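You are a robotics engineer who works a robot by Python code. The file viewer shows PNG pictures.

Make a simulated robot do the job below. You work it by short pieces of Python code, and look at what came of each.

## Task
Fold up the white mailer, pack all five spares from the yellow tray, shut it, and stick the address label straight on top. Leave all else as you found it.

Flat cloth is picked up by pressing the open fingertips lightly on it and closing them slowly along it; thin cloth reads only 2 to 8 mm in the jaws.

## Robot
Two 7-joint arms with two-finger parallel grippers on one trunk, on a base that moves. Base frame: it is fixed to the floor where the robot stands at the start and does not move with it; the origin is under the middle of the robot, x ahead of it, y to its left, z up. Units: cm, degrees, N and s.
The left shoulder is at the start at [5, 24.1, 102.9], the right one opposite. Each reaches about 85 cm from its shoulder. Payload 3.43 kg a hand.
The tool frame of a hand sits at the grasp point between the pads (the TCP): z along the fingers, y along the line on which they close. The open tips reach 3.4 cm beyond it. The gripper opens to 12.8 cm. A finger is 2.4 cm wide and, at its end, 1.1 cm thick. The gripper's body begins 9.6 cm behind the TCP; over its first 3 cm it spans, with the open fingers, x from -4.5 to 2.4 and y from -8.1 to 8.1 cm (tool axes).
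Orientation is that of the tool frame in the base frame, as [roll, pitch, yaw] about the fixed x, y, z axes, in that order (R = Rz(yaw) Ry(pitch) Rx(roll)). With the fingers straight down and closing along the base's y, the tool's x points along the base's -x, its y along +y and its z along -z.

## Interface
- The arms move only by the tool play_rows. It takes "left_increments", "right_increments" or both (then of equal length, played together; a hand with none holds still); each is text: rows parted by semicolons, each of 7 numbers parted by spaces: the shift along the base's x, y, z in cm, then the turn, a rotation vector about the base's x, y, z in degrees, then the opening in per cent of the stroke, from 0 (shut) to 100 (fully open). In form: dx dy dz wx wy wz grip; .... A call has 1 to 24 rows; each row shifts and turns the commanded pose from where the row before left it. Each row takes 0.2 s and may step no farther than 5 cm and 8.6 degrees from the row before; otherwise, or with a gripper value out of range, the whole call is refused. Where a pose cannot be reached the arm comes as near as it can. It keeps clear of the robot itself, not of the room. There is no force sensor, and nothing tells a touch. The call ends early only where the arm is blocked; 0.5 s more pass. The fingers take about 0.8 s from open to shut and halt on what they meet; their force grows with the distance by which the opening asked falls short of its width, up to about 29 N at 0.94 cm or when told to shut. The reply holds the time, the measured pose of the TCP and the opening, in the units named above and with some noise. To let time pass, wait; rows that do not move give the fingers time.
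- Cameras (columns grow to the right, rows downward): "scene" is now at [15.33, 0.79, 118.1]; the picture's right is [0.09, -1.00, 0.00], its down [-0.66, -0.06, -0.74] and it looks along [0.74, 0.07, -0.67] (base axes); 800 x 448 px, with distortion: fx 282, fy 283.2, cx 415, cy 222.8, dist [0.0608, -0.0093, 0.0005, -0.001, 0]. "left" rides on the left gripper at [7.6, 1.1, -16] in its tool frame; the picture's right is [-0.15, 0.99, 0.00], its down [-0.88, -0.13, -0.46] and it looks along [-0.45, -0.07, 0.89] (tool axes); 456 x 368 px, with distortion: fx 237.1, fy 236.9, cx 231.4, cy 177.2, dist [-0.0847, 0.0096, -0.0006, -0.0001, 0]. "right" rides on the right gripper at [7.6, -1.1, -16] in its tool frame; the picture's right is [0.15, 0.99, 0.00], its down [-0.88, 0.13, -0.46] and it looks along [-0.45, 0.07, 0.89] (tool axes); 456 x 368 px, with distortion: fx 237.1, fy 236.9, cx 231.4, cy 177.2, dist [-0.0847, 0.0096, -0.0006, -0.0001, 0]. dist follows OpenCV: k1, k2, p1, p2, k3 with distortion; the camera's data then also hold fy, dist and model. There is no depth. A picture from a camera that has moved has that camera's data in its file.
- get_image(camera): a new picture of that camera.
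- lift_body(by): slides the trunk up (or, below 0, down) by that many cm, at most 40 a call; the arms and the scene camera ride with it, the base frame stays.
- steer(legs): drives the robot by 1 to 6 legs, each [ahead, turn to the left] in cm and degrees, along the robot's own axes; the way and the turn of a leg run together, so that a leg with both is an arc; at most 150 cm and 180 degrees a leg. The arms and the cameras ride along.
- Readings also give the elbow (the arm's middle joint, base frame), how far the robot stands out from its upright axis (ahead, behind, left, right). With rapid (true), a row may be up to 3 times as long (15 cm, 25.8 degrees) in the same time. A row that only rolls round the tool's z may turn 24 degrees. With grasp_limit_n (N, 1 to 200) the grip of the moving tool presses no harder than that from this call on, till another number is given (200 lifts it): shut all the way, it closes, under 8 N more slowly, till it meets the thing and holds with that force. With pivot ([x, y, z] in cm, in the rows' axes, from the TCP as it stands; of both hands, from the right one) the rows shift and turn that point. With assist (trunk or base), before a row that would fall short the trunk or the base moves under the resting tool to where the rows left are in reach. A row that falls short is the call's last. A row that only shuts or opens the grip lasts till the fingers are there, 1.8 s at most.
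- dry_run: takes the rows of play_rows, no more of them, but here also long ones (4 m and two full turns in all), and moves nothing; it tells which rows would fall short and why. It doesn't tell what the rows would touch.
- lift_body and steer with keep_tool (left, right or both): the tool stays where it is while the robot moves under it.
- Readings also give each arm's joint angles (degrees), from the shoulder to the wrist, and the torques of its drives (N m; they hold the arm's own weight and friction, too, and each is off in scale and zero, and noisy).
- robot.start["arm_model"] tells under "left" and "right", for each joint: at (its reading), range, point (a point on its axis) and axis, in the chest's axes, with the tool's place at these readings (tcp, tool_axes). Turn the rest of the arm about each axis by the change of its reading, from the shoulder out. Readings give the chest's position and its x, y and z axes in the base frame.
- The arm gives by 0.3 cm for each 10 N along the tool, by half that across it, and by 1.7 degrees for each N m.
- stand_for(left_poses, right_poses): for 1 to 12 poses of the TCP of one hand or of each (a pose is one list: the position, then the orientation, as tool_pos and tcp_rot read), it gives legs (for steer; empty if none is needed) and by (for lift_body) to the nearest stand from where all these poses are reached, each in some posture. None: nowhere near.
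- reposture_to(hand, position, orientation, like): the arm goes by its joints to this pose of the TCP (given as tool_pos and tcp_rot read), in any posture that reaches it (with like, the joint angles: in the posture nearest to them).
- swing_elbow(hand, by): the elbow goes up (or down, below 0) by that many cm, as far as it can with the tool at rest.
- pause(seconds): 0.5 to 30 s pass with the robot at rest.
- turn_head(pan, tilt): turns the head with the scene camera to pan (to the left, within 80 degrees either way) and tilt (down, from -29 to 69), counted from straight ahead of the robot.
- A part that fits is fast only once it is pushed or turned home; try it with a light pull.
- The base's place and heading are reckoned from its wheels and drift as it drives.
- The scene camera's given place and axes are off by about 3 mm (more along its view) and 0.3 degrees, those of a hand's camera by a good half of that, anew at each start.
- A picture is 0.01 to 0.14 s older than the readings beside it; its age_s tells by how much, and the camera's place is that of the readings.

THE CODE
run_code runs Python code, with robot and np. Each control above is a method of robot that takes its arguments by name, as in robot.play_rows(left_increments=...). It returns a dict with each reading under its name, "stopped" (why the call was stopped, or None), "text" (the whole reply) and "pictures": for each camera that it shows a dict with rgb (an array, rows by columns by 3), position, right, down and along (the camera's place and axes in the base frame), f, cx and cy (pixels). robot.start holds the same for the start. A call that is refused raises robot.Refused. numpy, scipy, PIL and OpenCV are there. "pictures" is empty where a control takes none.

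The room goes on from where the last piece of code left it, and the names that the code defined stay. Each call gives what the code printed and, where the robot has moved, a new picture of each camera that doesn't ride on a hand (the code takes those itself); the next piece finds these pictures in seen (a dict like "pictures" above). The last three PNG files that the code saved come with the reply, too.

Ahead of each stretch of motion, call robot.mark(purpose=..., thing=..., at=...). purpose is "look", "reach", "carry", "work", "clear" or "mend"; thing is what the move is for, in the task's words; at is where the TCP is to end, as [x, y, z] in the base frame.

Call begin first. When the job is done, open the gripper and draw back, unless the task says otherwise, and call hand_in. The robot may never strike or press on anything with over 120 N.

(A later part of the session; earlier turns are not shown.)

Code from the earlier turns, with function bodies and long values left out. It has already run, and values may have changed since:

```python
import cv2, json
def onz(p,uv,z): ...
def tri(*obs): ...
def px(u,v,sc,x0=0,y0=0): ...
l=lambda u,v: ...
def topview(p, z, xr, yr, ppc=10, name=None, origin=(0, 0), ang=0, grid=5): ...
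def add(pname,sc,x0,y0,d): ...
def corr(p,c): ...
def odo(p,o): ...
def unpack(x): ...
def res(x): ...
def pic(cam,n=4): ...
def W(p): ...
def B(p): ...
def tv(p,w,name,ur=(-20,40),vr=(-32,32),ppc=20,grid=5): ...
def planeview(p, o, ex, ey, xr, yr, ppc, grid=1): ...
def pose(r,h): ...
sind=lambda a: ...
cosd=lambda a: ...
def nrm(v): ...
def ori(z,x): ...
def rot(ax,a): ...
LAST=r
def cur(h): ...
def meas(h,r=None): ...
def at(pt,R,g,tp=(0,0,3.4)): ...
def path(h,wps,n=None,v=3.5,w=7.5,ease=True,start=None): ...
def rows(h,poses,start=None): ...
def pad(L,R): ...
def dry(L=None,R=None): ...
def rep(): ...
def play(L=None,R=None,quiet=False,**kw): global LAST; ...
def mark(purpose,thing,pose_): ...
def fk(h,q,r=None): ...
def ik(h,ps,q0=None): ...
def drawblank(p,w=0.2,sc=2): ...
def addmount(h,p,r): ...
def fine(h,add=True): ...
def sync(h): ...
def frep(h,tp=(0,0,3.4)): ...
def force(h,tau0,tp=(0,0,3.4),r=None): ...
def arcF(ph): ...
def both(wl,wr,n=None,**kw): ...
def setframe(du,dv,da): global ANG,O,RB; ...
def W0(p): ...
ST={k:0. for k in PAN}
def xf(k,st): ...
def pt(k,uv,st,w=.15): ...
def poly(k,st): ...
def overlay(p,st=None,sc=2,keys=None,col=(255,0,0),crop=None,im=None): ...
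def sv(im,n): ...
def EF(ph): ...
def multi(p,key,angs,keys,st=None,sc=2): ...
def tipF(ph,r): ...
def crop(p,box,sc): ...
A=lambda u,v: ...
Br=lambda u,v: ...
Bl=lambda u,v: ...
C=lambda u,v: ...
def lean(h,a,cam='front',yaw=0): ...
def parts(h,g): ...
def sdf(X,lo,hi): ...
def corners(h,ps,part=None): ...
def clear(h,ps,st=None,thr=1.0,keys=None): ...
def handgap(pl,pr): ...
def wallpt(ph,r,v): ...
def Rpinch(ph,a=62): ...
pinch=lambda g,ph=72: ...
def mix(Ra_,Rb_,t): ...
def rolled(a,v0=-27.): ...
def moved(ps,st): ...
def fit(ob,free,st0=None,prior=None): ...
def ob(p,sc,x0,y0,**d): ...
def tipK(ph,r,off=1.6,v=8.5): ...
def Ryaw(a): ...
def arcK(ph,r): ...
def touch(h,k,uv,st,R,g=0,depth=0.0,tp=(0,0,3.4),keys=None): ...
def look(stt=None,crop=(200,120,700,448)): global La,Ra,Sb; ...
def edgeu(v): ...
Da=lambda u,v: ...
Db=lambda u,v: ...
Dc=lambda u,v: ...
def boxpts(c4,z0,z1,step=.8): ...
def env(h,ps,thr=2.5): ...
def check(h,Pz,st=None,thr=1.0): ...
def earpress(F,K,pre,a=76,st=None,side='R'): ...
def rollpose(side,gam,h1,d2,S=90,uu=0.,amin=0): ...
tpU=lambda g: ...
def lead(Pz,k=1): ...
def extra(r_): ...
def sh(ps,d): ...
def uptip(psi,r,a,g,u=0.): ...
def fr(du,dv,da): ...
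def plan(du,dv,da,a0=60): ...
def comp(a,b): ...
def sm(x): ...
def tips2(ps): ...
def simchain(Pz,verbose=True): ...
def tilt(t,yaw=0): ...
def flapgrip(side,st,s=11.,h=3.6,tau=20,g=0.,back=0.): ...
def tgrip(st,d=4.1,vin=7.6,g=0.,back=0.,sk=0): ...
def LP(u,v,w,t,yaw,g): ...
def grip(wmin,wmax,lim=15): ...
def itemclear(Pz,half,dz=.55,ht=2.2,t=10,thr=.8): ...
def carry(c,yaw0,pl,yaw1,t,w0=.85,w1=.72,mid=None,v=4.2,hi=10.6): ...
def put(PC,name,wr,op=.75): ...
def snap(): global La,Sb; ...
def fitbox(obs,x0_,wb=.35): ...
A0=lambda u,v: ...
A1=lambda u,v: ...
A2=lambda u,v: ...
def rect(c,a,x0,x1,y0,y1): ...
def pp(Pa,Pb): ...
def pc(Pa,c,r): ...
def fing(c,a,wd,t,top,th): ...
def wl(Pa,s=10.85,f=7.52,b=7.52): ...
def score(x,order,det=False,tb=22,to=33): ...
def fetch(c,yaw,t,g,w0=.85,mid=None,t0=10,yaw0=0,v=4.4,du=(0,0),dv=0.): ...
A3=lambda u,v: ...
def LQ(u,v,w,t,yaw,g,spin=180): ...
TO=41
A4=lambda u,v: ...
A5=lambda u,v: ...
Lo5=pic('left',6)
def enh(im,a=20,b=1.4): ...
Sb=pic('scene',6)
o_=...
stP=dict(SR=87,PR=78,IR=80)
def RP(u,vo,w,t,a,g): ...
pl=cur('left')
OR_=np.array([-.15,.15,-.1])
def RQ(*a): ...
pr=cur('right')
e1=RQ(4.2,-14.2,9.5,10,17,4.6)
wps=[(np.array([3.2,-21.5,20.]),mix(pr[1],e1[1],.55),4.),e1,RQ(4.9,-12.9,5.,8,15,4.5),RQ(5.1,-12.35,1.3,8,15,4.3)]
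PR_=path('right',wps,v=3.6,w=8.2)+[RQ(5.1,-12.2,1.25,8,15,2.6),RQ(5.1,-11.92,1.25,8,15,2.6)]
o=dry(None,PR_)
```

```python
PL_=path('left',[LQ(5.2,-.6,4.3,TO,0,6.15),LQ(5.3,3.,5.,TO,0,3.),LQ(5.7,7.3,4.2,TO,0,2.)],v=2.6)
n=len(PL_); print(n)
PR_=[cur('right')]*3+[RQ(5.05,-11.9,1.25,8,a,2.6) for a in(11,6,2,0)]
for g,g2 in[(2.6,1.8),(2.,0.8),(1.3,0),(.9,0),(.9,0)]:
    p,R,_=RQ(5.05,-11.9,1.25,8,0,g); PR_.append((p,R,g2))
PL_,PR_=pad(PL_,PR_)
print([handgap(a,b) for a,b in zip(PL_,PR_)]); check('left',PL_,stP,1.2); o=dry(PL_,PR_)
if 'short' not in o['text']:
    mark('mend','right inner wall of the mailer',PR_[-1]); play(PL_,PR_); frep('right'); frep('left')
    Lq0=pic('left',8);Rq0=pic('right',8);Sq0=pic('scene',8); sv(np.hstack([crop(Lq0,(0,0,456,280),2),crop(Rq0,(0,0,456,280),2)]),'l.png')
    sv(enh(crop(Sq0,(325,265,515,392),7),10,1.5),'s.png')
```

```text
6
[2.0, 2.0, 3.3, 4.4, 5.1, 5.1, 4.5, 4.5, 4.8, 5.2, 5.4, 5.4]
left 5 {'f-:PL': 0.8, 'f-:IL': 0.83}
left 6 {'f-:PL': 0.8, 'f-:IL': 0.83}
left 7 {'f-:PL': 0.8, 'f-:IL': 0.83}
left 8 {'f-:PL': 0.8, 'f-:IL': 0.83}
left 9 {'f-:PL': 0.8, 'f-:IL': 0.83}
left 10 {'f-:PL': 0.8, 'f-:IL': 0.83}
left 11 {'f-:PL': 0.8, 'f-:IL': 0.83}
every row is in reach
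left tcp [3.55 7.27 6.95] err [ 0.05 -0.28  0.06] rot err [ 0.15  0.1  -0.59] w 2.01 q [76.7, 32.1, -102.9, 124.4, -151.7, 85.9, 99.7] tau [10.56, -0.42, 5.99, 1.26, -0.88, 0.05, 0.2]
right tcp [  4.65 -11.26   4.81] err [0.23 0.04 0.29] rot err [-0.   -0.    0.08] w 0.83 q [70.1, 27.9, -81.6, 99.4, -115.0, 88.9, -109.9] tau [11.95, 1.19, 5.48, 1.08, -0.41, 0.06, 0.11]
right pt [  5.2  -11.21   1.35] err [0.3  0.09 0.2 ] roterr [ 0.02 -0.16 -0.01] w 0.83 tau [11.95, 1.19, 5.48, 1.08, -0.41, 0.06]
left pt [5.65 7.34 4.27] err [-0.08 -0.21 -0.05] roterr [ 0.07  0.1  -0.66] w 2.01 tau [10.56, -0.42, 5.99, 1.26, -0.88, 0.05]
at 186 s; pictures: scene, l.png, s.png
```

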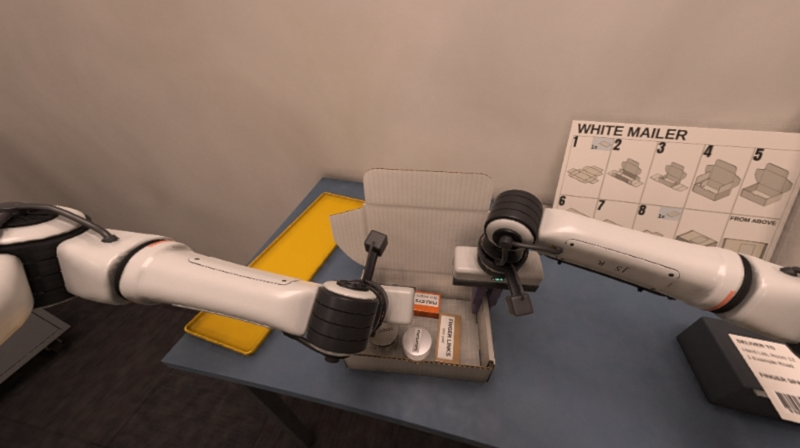

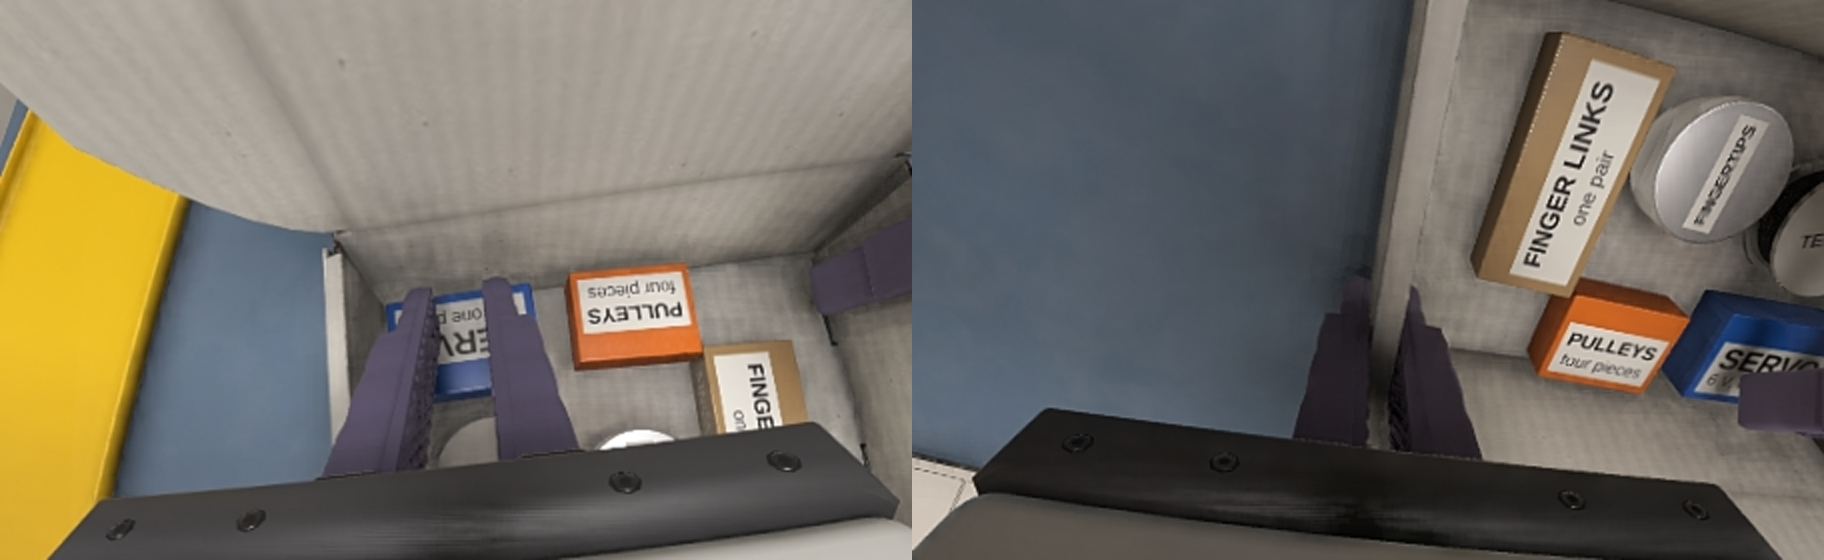

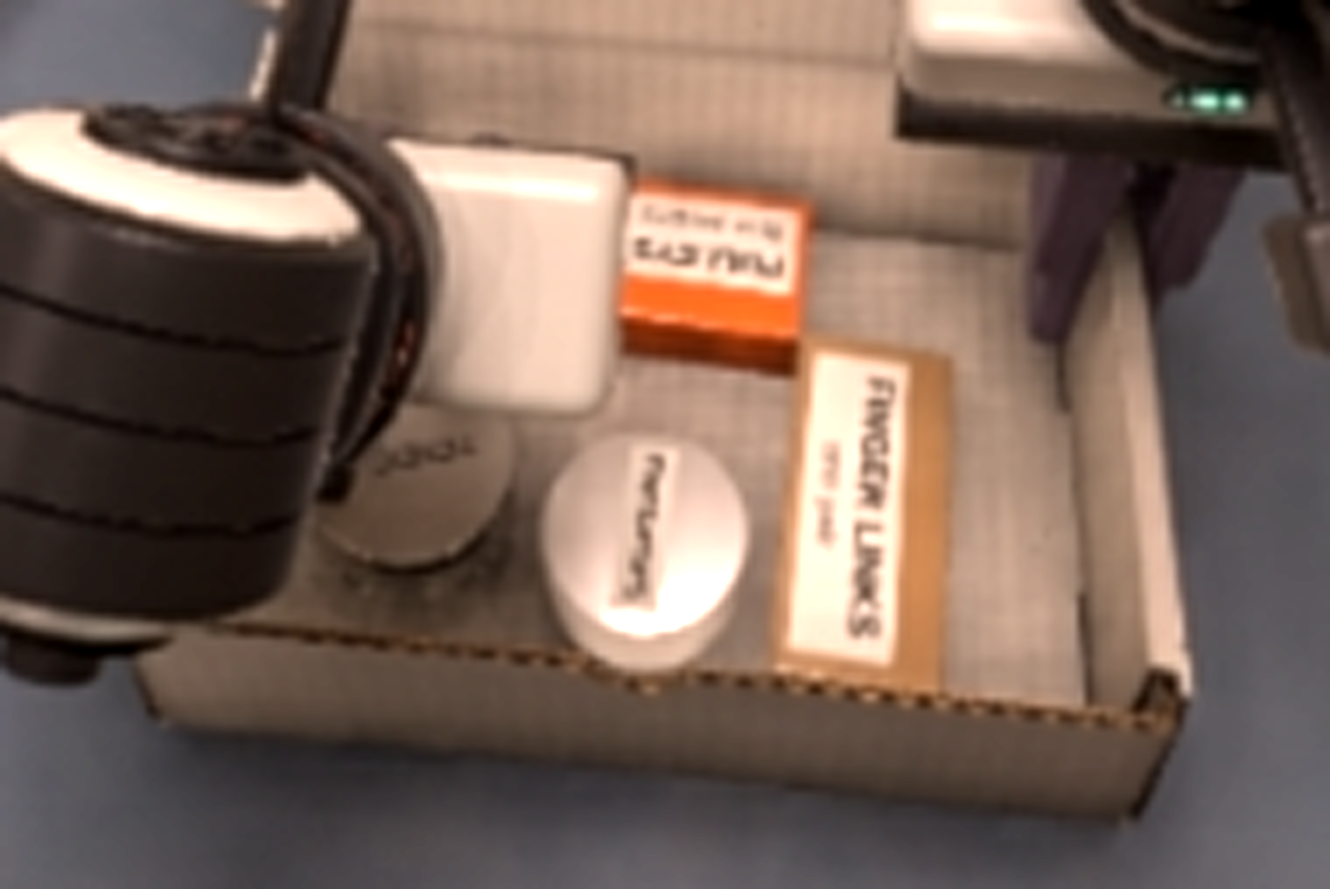

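```python
p,R,g=cur('right'); pR0=p.copy(); tr0=np.array(LAST['right_joint torques'])
PR_=[(p-[0,0,d],R,0.) for d in(.4,.8,1.2,1.2)]
mark('work','right inner wall of the mailer',PR_[-1]); r=play(None,PR_,grasp_limit_n=16,quiet=True); extra(r); frep('right'); print(force('right',tr0))
Lq1=pic('left',10);Rq1=pic('right',10);Sq1=pic('scene',10)
sv(enh(np.hstack([crop(Lq0,(396,60,456,240),5),crop(Lq1,(396,60,456,240),5),crop(Rq0,(220,0,300,180),5),crop(Rq1,(220,0,300,180),5)])),'l.png')
sv(enh(np.hstack([crop(Sq0,(465,305,505,385),14),crop(Sq1,(465,305,505,385),14)]),10,1.5),'s.png')
```

```text
['t: 187.0'] ["right joints allow a turn about the tool's z of"]
right pt [  5.23 -11.24   1.35] err [0.33 0.06 1.4 ] roterr [-0.07 -0.37  0.2 ] w 0.9 tau [4.55, 1.17, -0.1, -1.46, -0.34, -0.72]
[-4.07 -2.84 21.04]
at 187 s; pictures: scene, l.png, s.png
```

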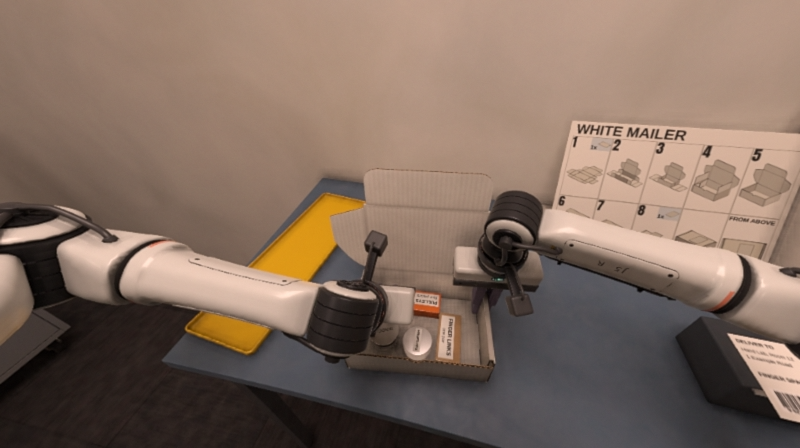

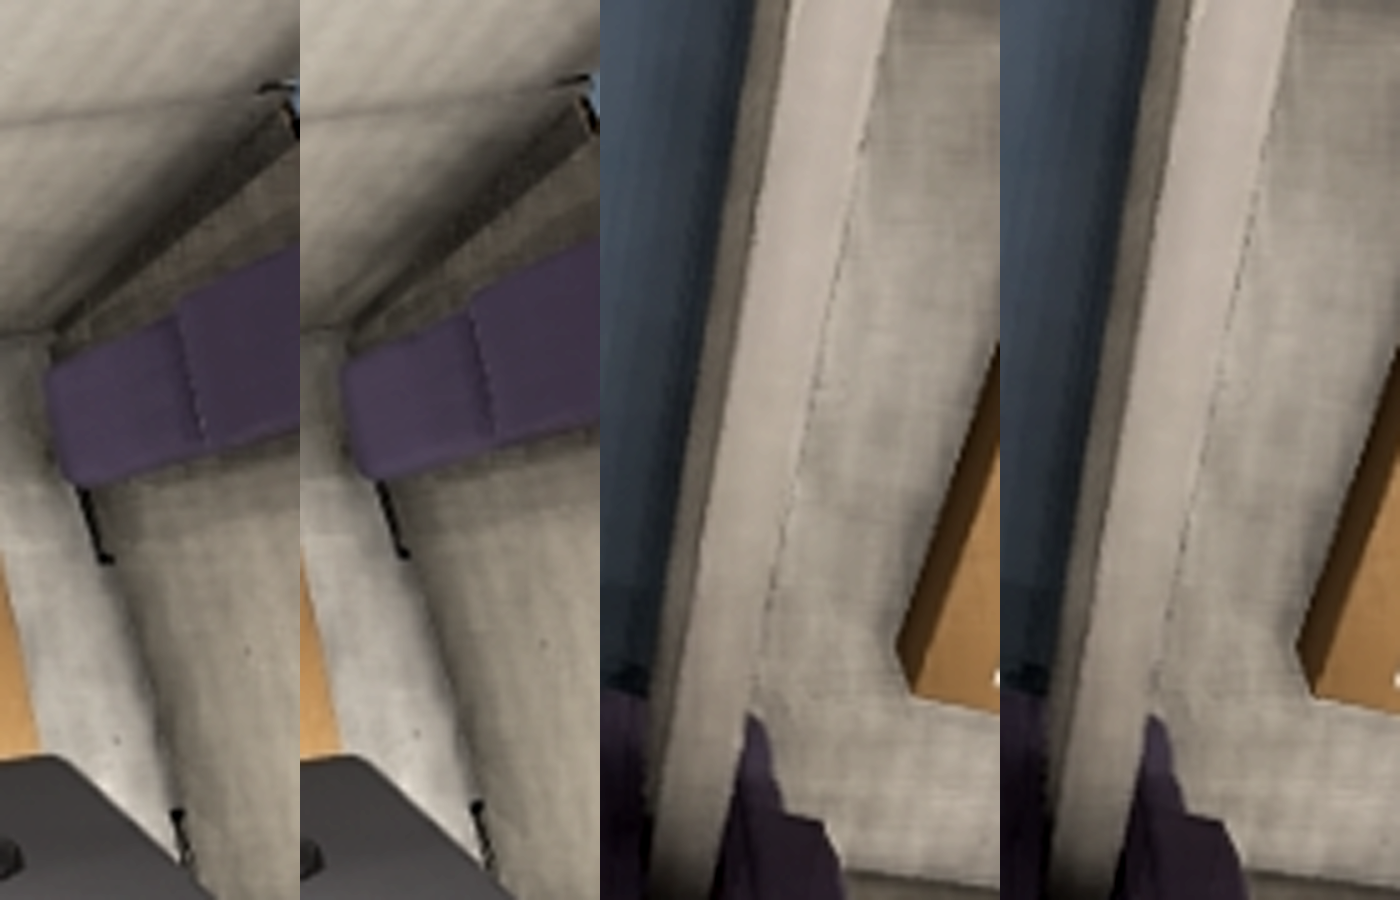

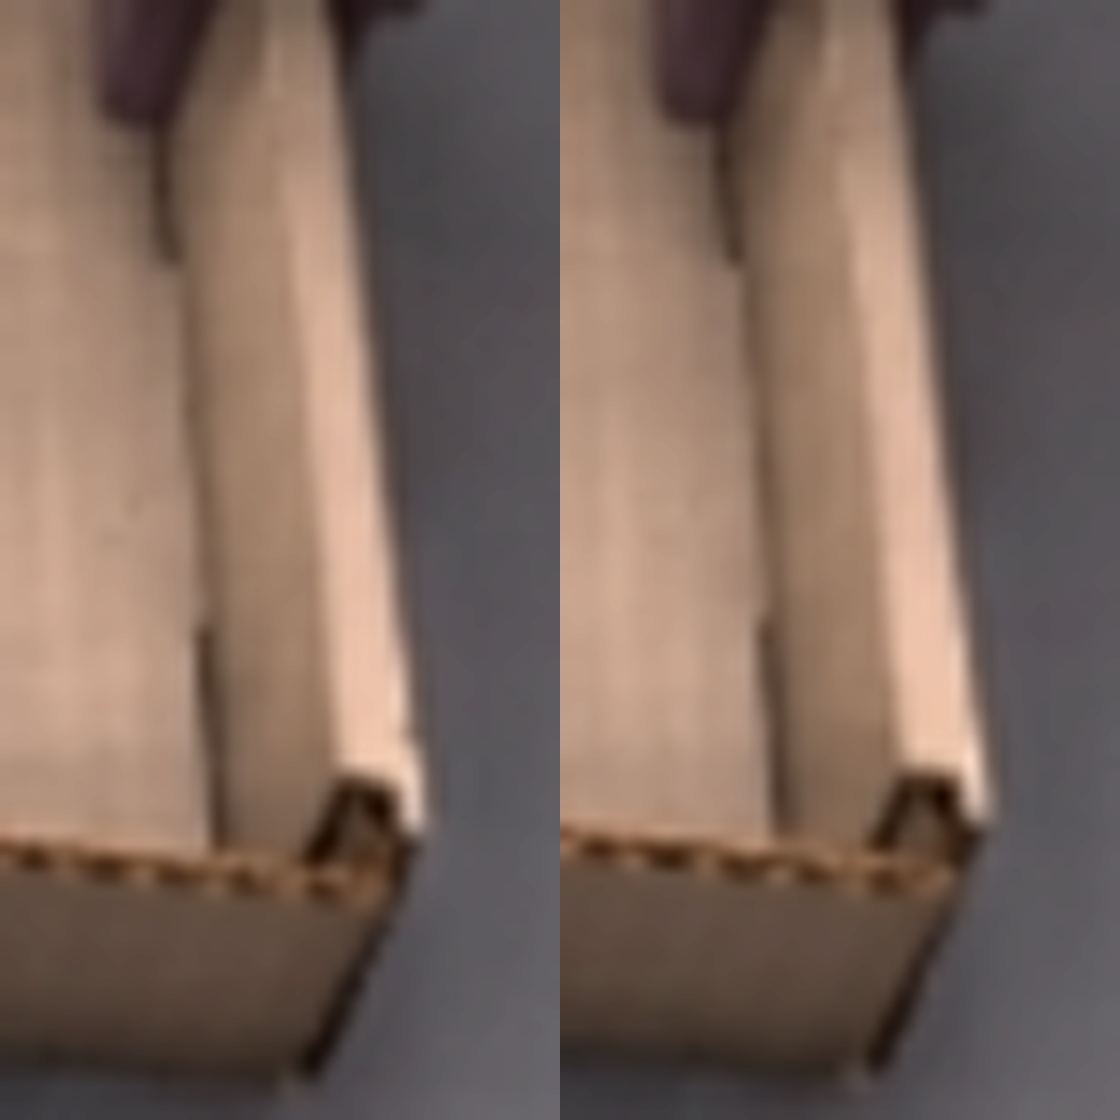

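```python
def dot(p,x,y,r=3):
    g_=p['rgb'].astype(float).mean(2); x,y=int(round(x)),int(round(y))
    for _ in range(2):
        w_=g_[y-r:y+r+1,x-r:x+r+1]; bg=cv2.medianBlur(g_[y-8:y+9,x-8:x+9].astype(np.float32),5)[8-r:9+r,8-r:9+r]
        d=np.clip(bg-w_-1.5,0,None)**2; yy,xx=np.mgrid[-r:r+1,-r:r+1]; c=np.array([x+(d*xx).sum()/d.sum(),y+(d*yy).sum()/d.sum()]); x,y=int(round(c[0])),int(round(c[1]))
    return c
def dots(p):
    a,b=dot(p,396+247/5,60+646/5),dot(p,396+117/5,60+738/5); return a.round(2),b.round(2),(a-b).round(2)
print(dots(Lq0),dots(Lq1))
PR_=[(pR0-[0,0,d],R,0.) for d in(1.4,1.6,1.6,1.6)]
r=play(None,PR_,grasp_limit_n=11,quiet=True); extra(r); frep('right'); print(force('right',tr0))
Lq2=pic('left',10);Rq2=pic('right',10);Sq2=pic('scene',10); print(dots(Lq2))
sv(enh(np.hstack([crop(Lq0,(396,60,456,240),5),crop(Lq2,(396,60,456,240),5),crop(Rq0,(220,0,300,180),5),crop(Rq2,(220,0,300,180),5)])),'l.png')
sv(enh(np.hstack([crop(Sq0,(465,305,505,385),14),crop(Sq2,(465,305,505,385),14)]),10,1.5),'s.png')
```

```text
(array([445.01, 189.8 ]), array([418.93, 207.7 ]), array([ 26.08, -17.9 ])) (array([444.12, 188.3 ]), array([418.85, 206.32]), array([ 25.27, -18.02]))
['t: 188.1'] ["right joints allow a turn about the tool's z of"]
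right pt [  5.28 -11.26   0.58] err [0.38 0.04 1.03] roterr [ 0.22 -0.26  0.03] w 0.92 tau [6.52, 0.49, 1.41, -0.94, 0.28, 0.13]
[-0.1  -1.26 13.3 ]
(array([443.67, 189.4 ]), array([418.73, 207.01]), array([ 24.94, -17.61]))
at 188 s; pictures: scene, l.png, s.png
```

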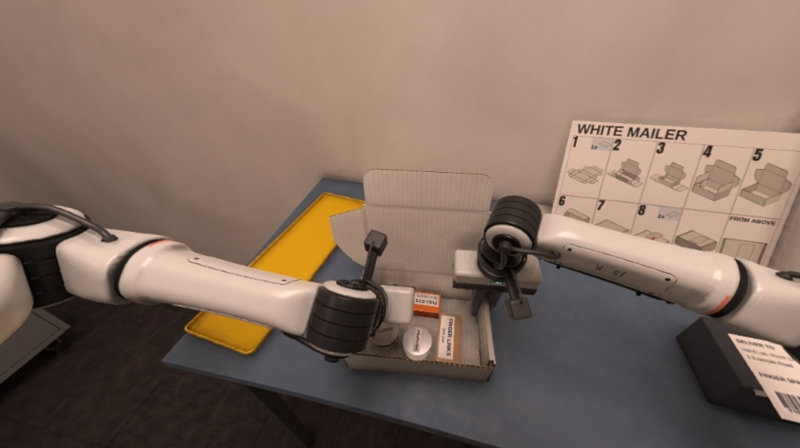

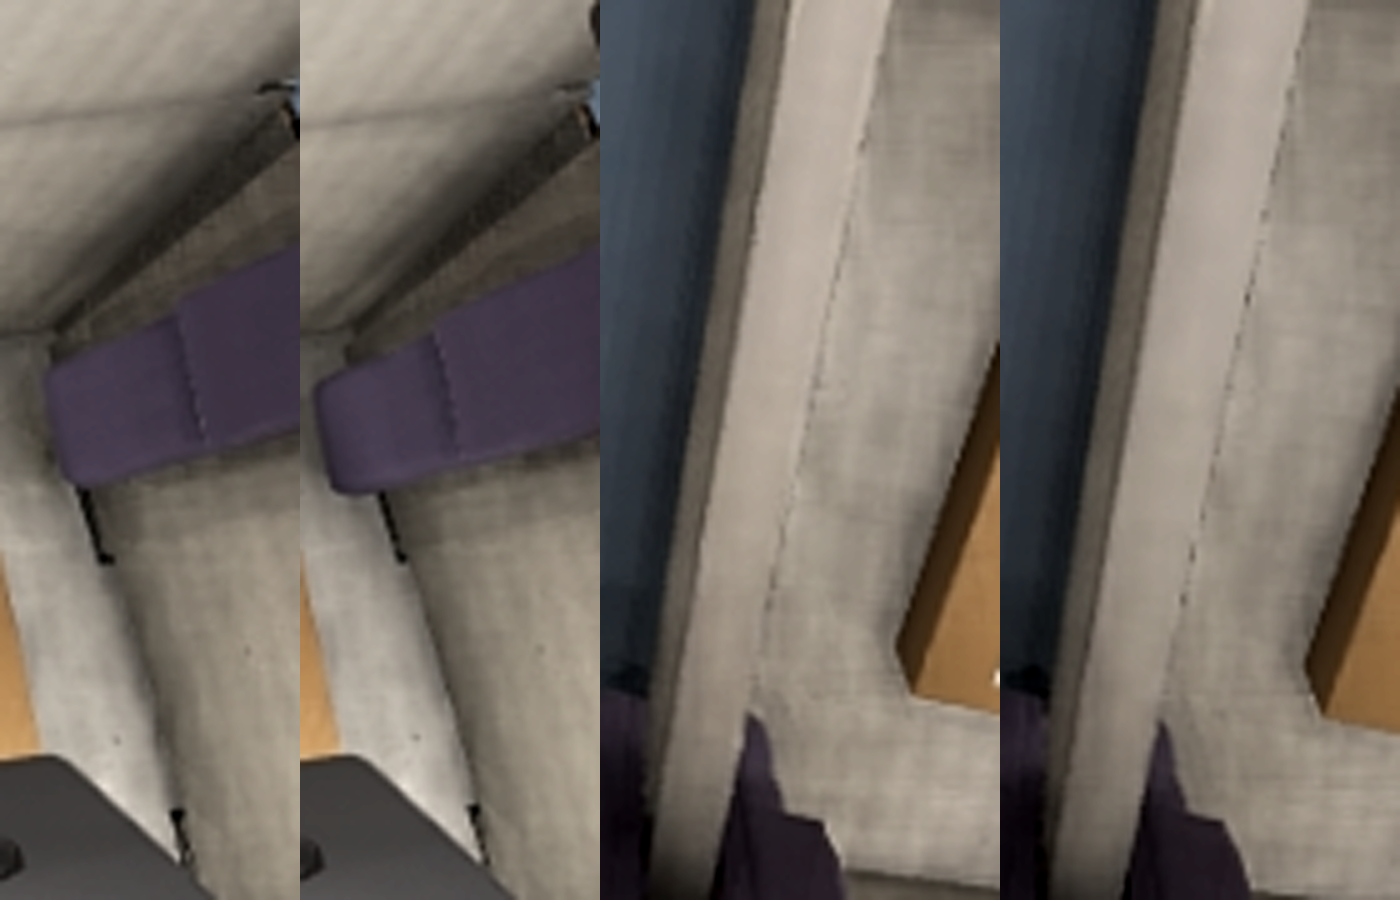

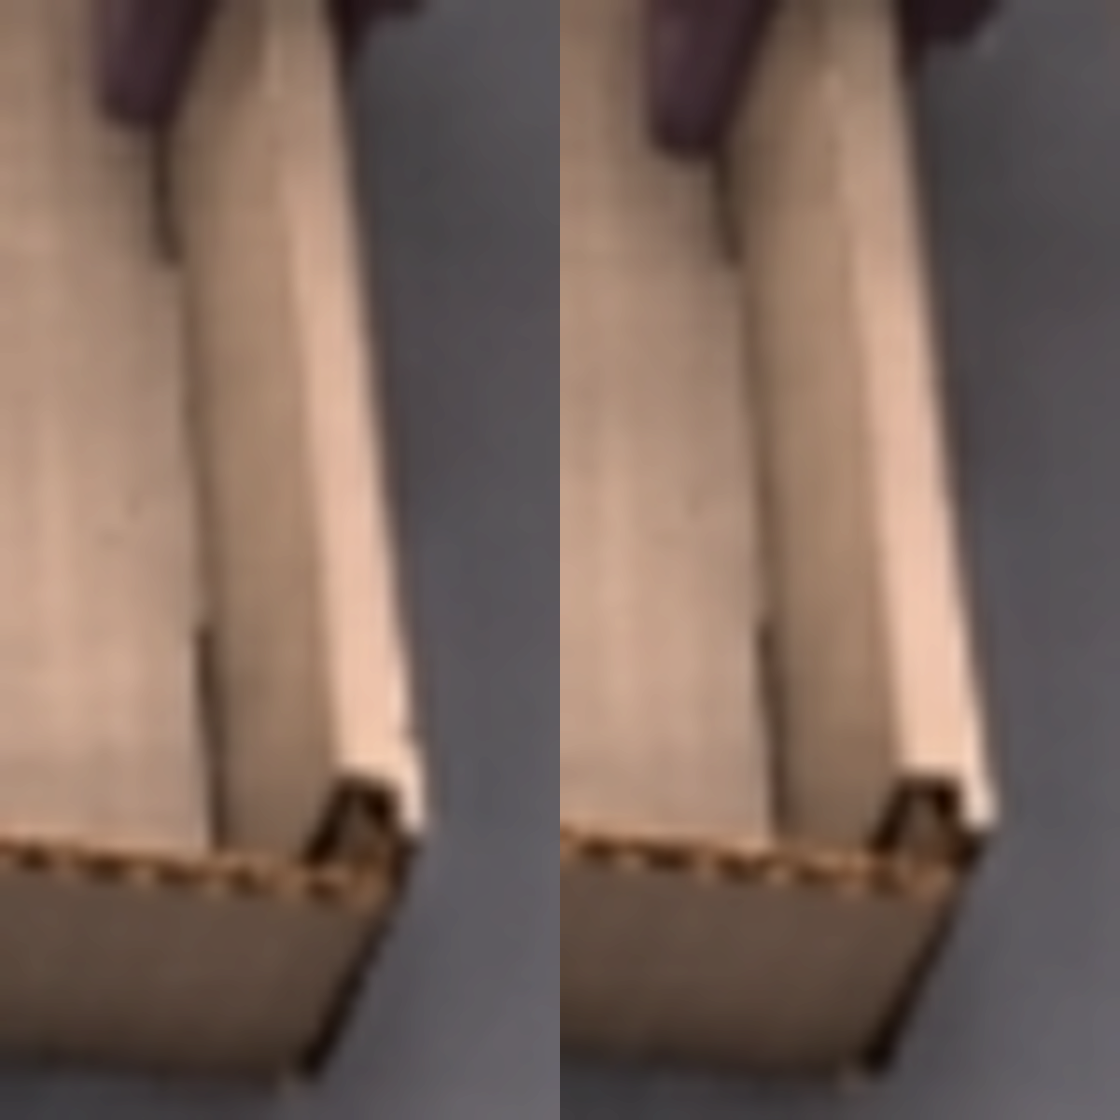

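```python
pR1=pR0-[0,0,.6]
mark('clear','right inner wall of the mailer',(pR1,R,0))
r=play(None,[(pR0-[0,0,1.2],R,2.2),(pR1,R,2.2),(pR1,R,2.2)],grasp_limit_n=200,quiet=True); extra(r); frep('right')
Lq3=pic('left',10);Rq3=pic('right',10);Sq3=pic('scene',10); print(dots(Lq3))
sv(enh(np.hstack([crop(Lq2,(396,60,456,240),5),crop(Lq3,(396,60,456,240),5),crop(Rq2,(220,0,300,180),5),crop(Rq3,(220,0,300,180),5)])),'l.png')
sv(enh(np.hstack([crop(Sq2,(465,305,505,385),14),crop(Sq3,(465,305,505,385),14)]),10,1.5),'s.png')
```

```text
['t: 189.1'] ["right joints allow a turn about the tool's z of"]
right pt [  5.02 -11.52   0.82] err [ 0.12 -0.22  0.27] roterr [-0.34  0.23  0.02] w 2.24 tau [13.13, -0.64, 6.15, 1.19, -0.1, -0.02]
(array([442.23, 190.49]), array([417.76, 208.04]), array([ 24.47, -17.55]))
at 189 s; pictures: scene, l.png, s.png
```

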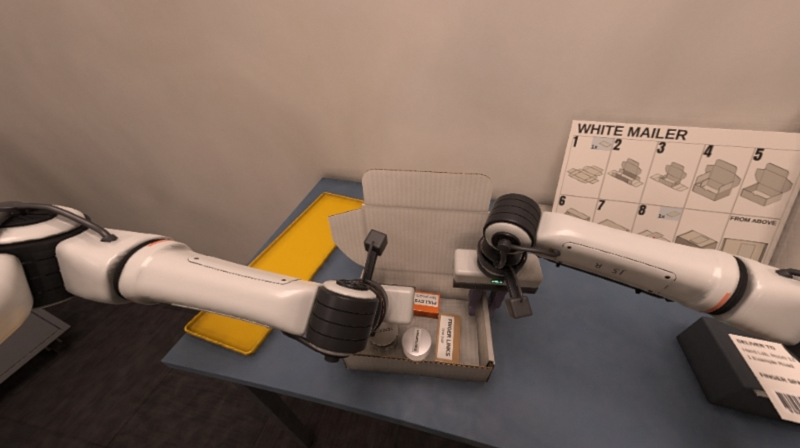

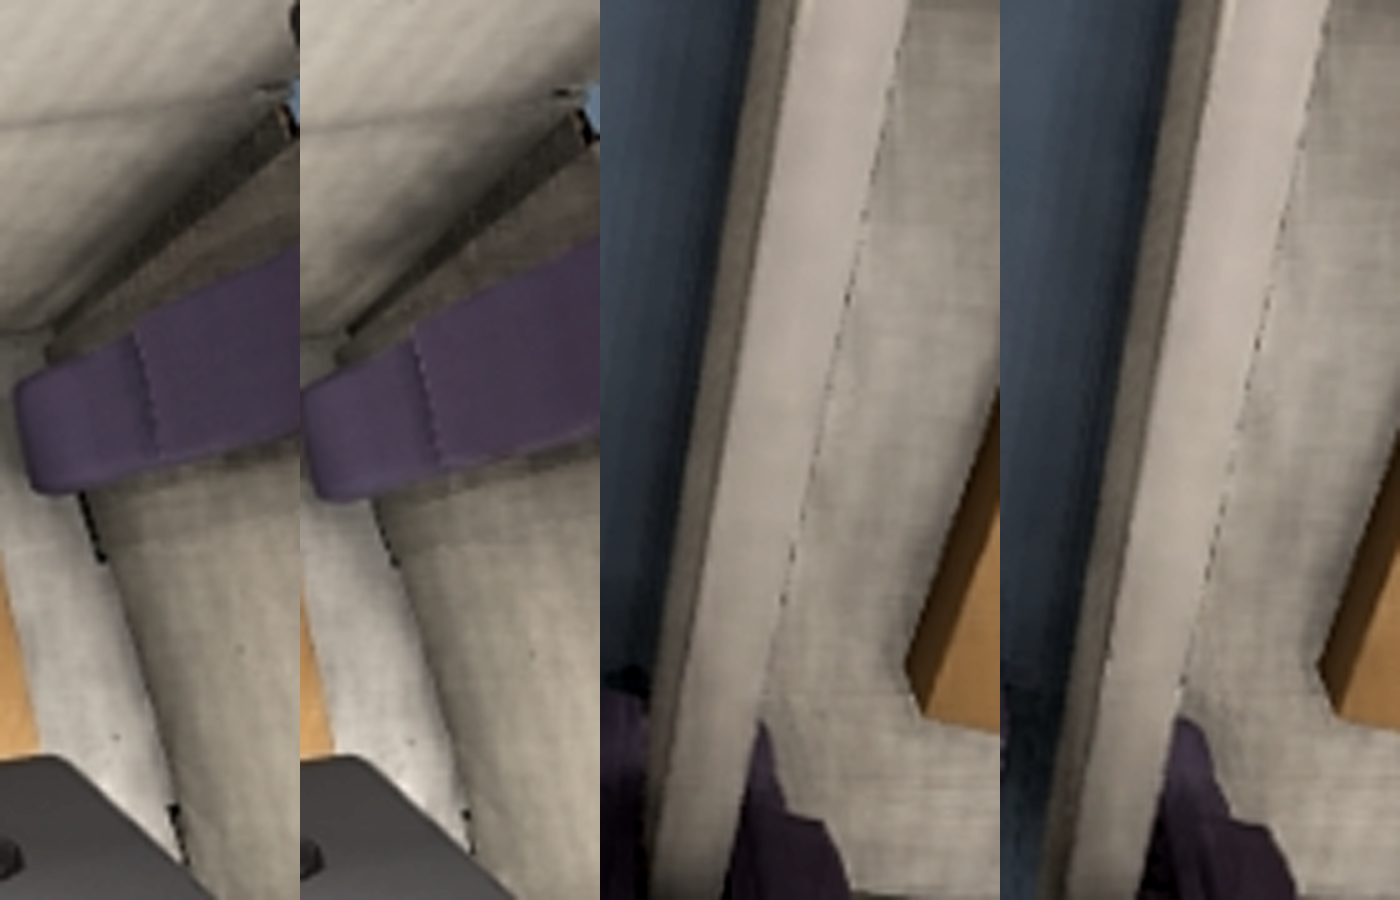

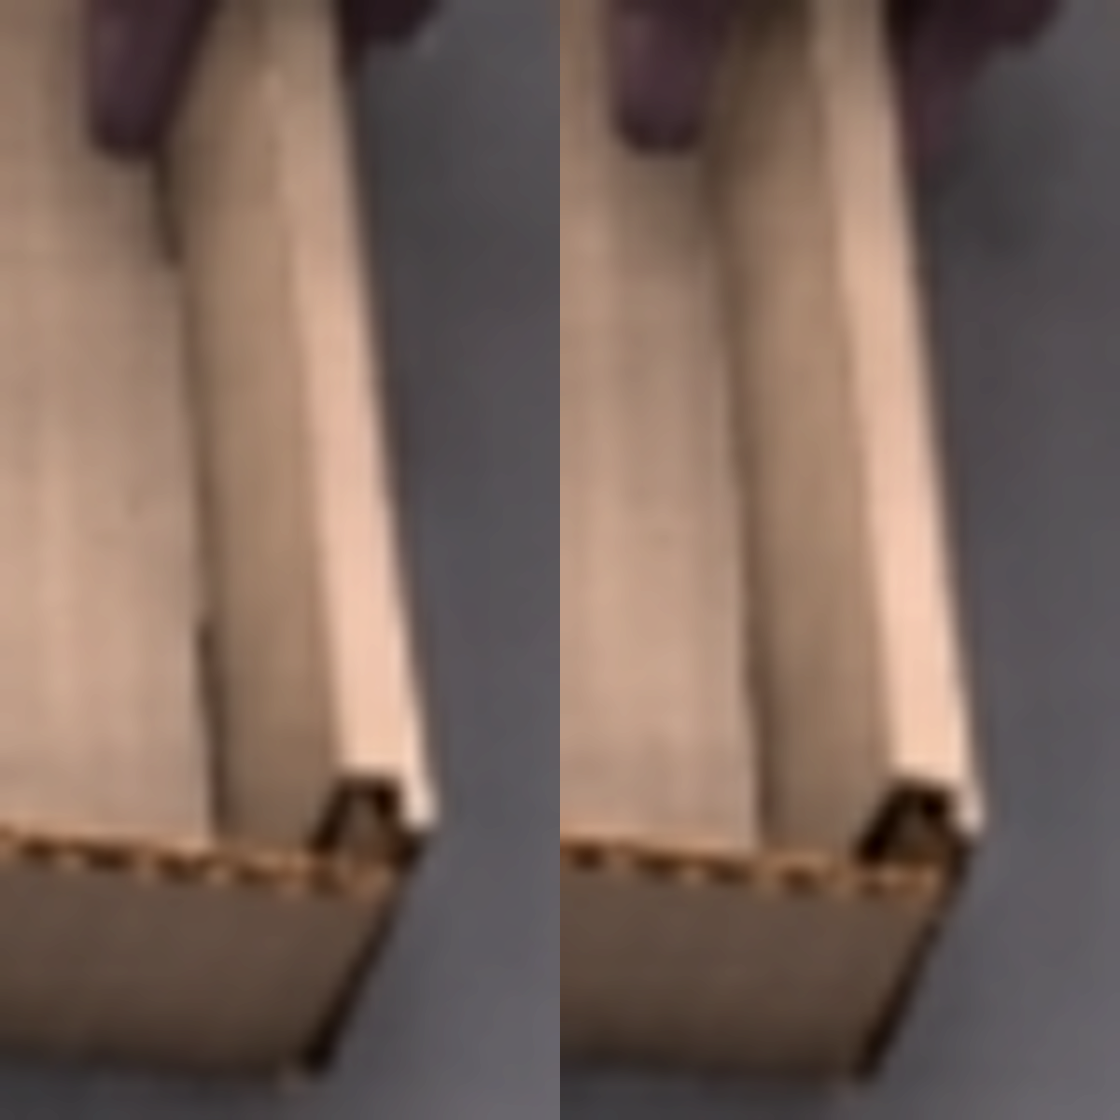

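```python
def TP(h,u,v,w,a=-14,t=4,g=0.): return at((u,v,w),rot((0,1,0),-t)@lean(h,a,'front'),g)
pr=cur('right'); tp=pr[0]+pr[1]@[0,0,3.4]; print(tp)
vc=-11.22+.43   # inner face of the right double wall
PR_=path('right',[TP('right',tp[0]-.3,tp[1]+.15,4.8,0,8,2.2),TP('right',tp[0]-1.2,tp[1]+.2,8.9,-2,7,1.6),TP('right',1.8,vc+.2,9.6,-9,5,0),TP('right',.3,vc+.4,7.75,-14,4,0)],v=3.,w=6)
pl=cur('left'); print([handgap(pl,p_) for p_ in PR_]); check('right',PR_,dict(t0=np.array([.1,.2,0])),.8); o=dry(None,PR_+[TP('right',.3,vc+.4,6.1)])
if 'short' not in o['text']:
    mark('work','top of the right inner wall',TP('right',.3,vc+.4,7.6)); play(None,PR_,quiet=True); frep('right'); tr0=np.array(LAST['right_joint torques'])
    Lq4=pic('left',10);Sq4=pic('scene',10);Rq4=pic('right',4); print(dots(Lq4))
    sv(np.hstack([crop(Lq4,(228,0,456,280),3),crop(Rq4,(114,0,342,280),3)]),'l.png'); sv(enh(crop(Sq4,(440,285,520,385),10),10,1.5),'s.png')
```

```text
[  4.9  -11.3    0.55]
[5.4, 5.6, 5.8, 5.0, 2.9, 1.3]
right 0 {'f-:SR': 0.73, 'f+:PR': 0.64, 'f-:PR': 0.76, 'f+:IR': 0.68}
right 1 {'f-:eKR': 0.77, 'f-:SR': 0.62, 'f+:PR': 0.74, 'f-:PR': 0.64, 'f+:IR': 0.77}
right 2 {'f-:SR': 0.62, 'f+:PR': 0.66, 'f-:PR': 0.59, 'f+:IR': 0.76}
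right 5 {'f-:SR': 0.31, 'f+:PR': 0.41, 'f-:PR': 0.08, 'f+:IR': 0.47, 'f-:IR': 0.21}
every row is in reach
right pt [  0.57 -10.4    7.94] err [ 0.27 -0.01  0.19] roterr [-0.17 -0.05  0.21] w 0.02 tau [12.55, 0.32, 6.41, -0.14, -0.2, 0.17]
(array([442.61, 191.18]), array([417.2, 208.4]), array([ 25.41, -17.22]))
at 191 s; pictures: scene, l.png, s.png
```

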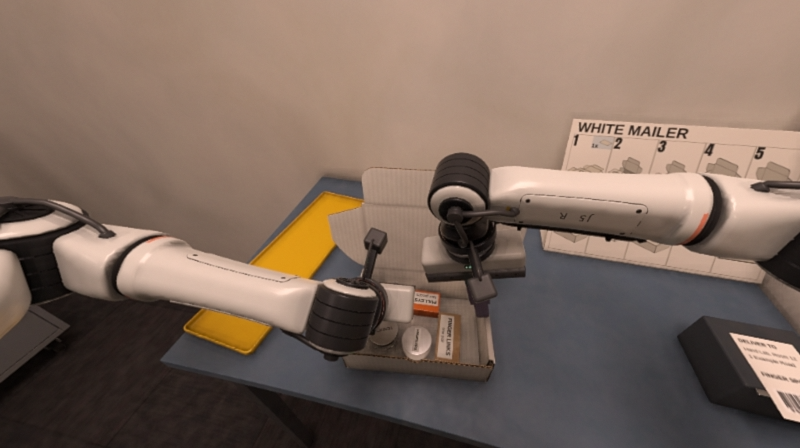

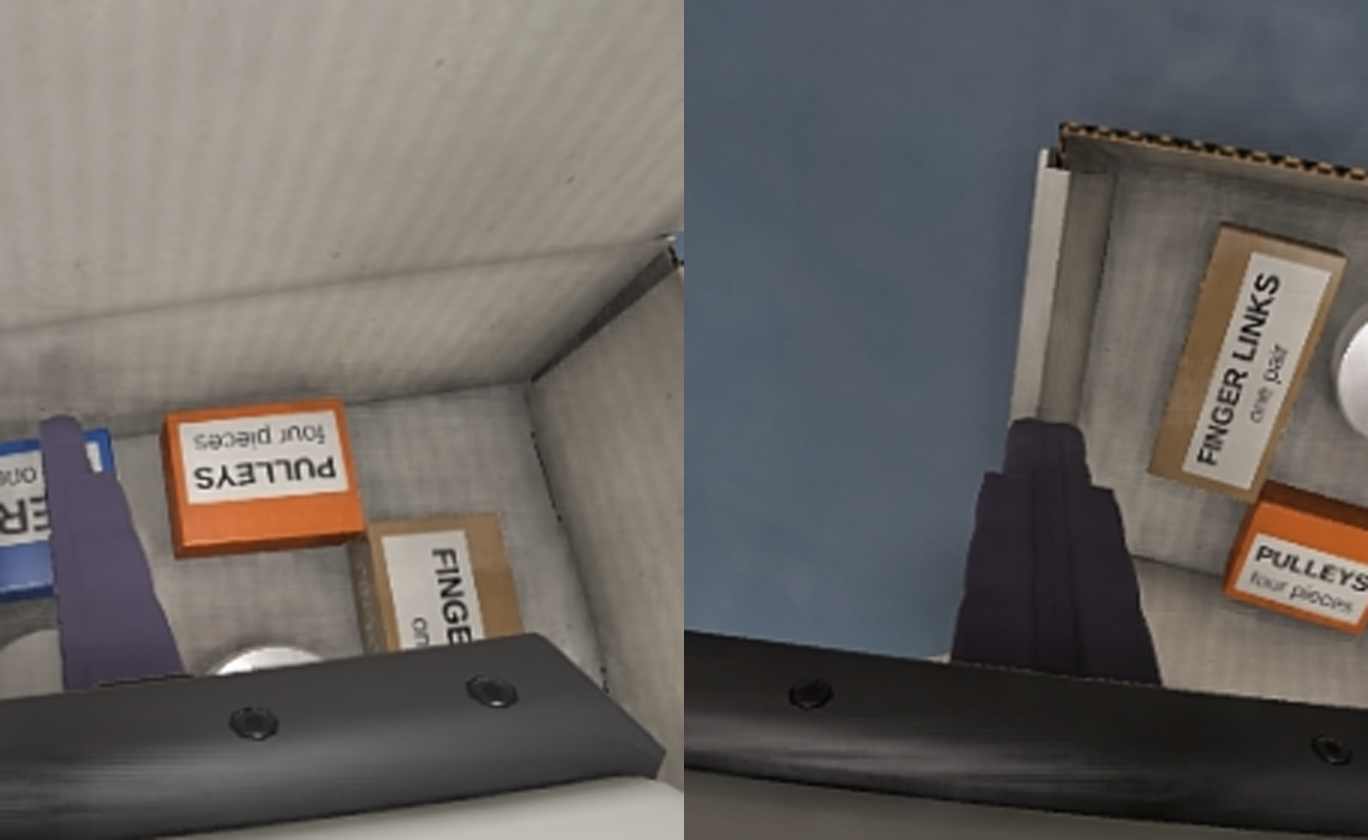

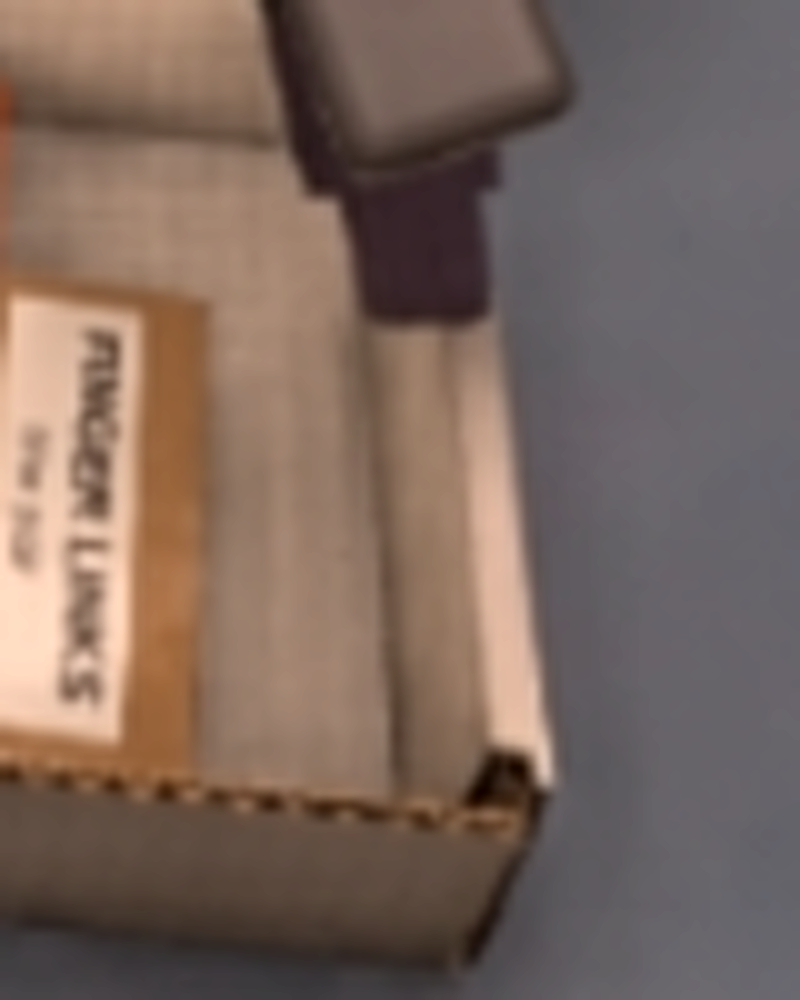

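```python
ims=[crop(Lq3,(396,60,456,240),5),crop(Lq4,(396,60,456,240),5)]
for ws in[(7.3,6.95,6.95),(6.5,6.0,6.0)]:
    r=play(None,[TP('right',.3,vc+.3,w_) for w_ in ws],quiet=True); extra(r); frep('right'); print(force('right',tr0))
    Lq5=pic('left',10); print(dots(Lq5)); ims.append(crop(Lq5,(396,60,456,240),5))
Sq5=pic('scene',10);Rq5=pic('right',6)
sv(enh(np.hstack(ims)),'l.png'); sv(enh(np.hstack([crop(Sq4,(465,305,505,385),14),crop(Sq5,(465,305,505,385),14)]),10,1.5),'s.png')
sv(enh(np.hstack([crop(Rq4,(210,30,280,160),7),crop(Rq5,(210,30,280,160),7)])),'r.png')
```

```text
['t: 191.4'] ["right joints allow a turn about the tool's z of"]
right pt [  0.47 -10.4    7.6 ] err [0.17 0.09 0.65] roterr [-0.05  0.    0.1 ] w 0.02 tau [9.38, -0.97, 3.76, -0.41, 0.08, -0.66]
[ 0.06 -1.44  9.18]
(array([442.16, 190.15]), array([417.72, 207.36]), array([ 24.44, -17.21]))
['t: 192.2'] ["right joints allow a turn about the tool's z of"]
right pt [  0.5  -10.31   7.32] err [0.2  0.18 1.32] roterr [-0.4  -0.12  0.21] w 0.02 tau [3.15, -0.54, -0.36, -1.07, 0.01, -1.79]
[-1.86 -1.45 26.49]
(array([445.78, 190.48]), array([417.68, 206.99]), array([ 28.1 , -16.51]))
at 194 s; pictures: scene, l.png, s.png, r.png
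```

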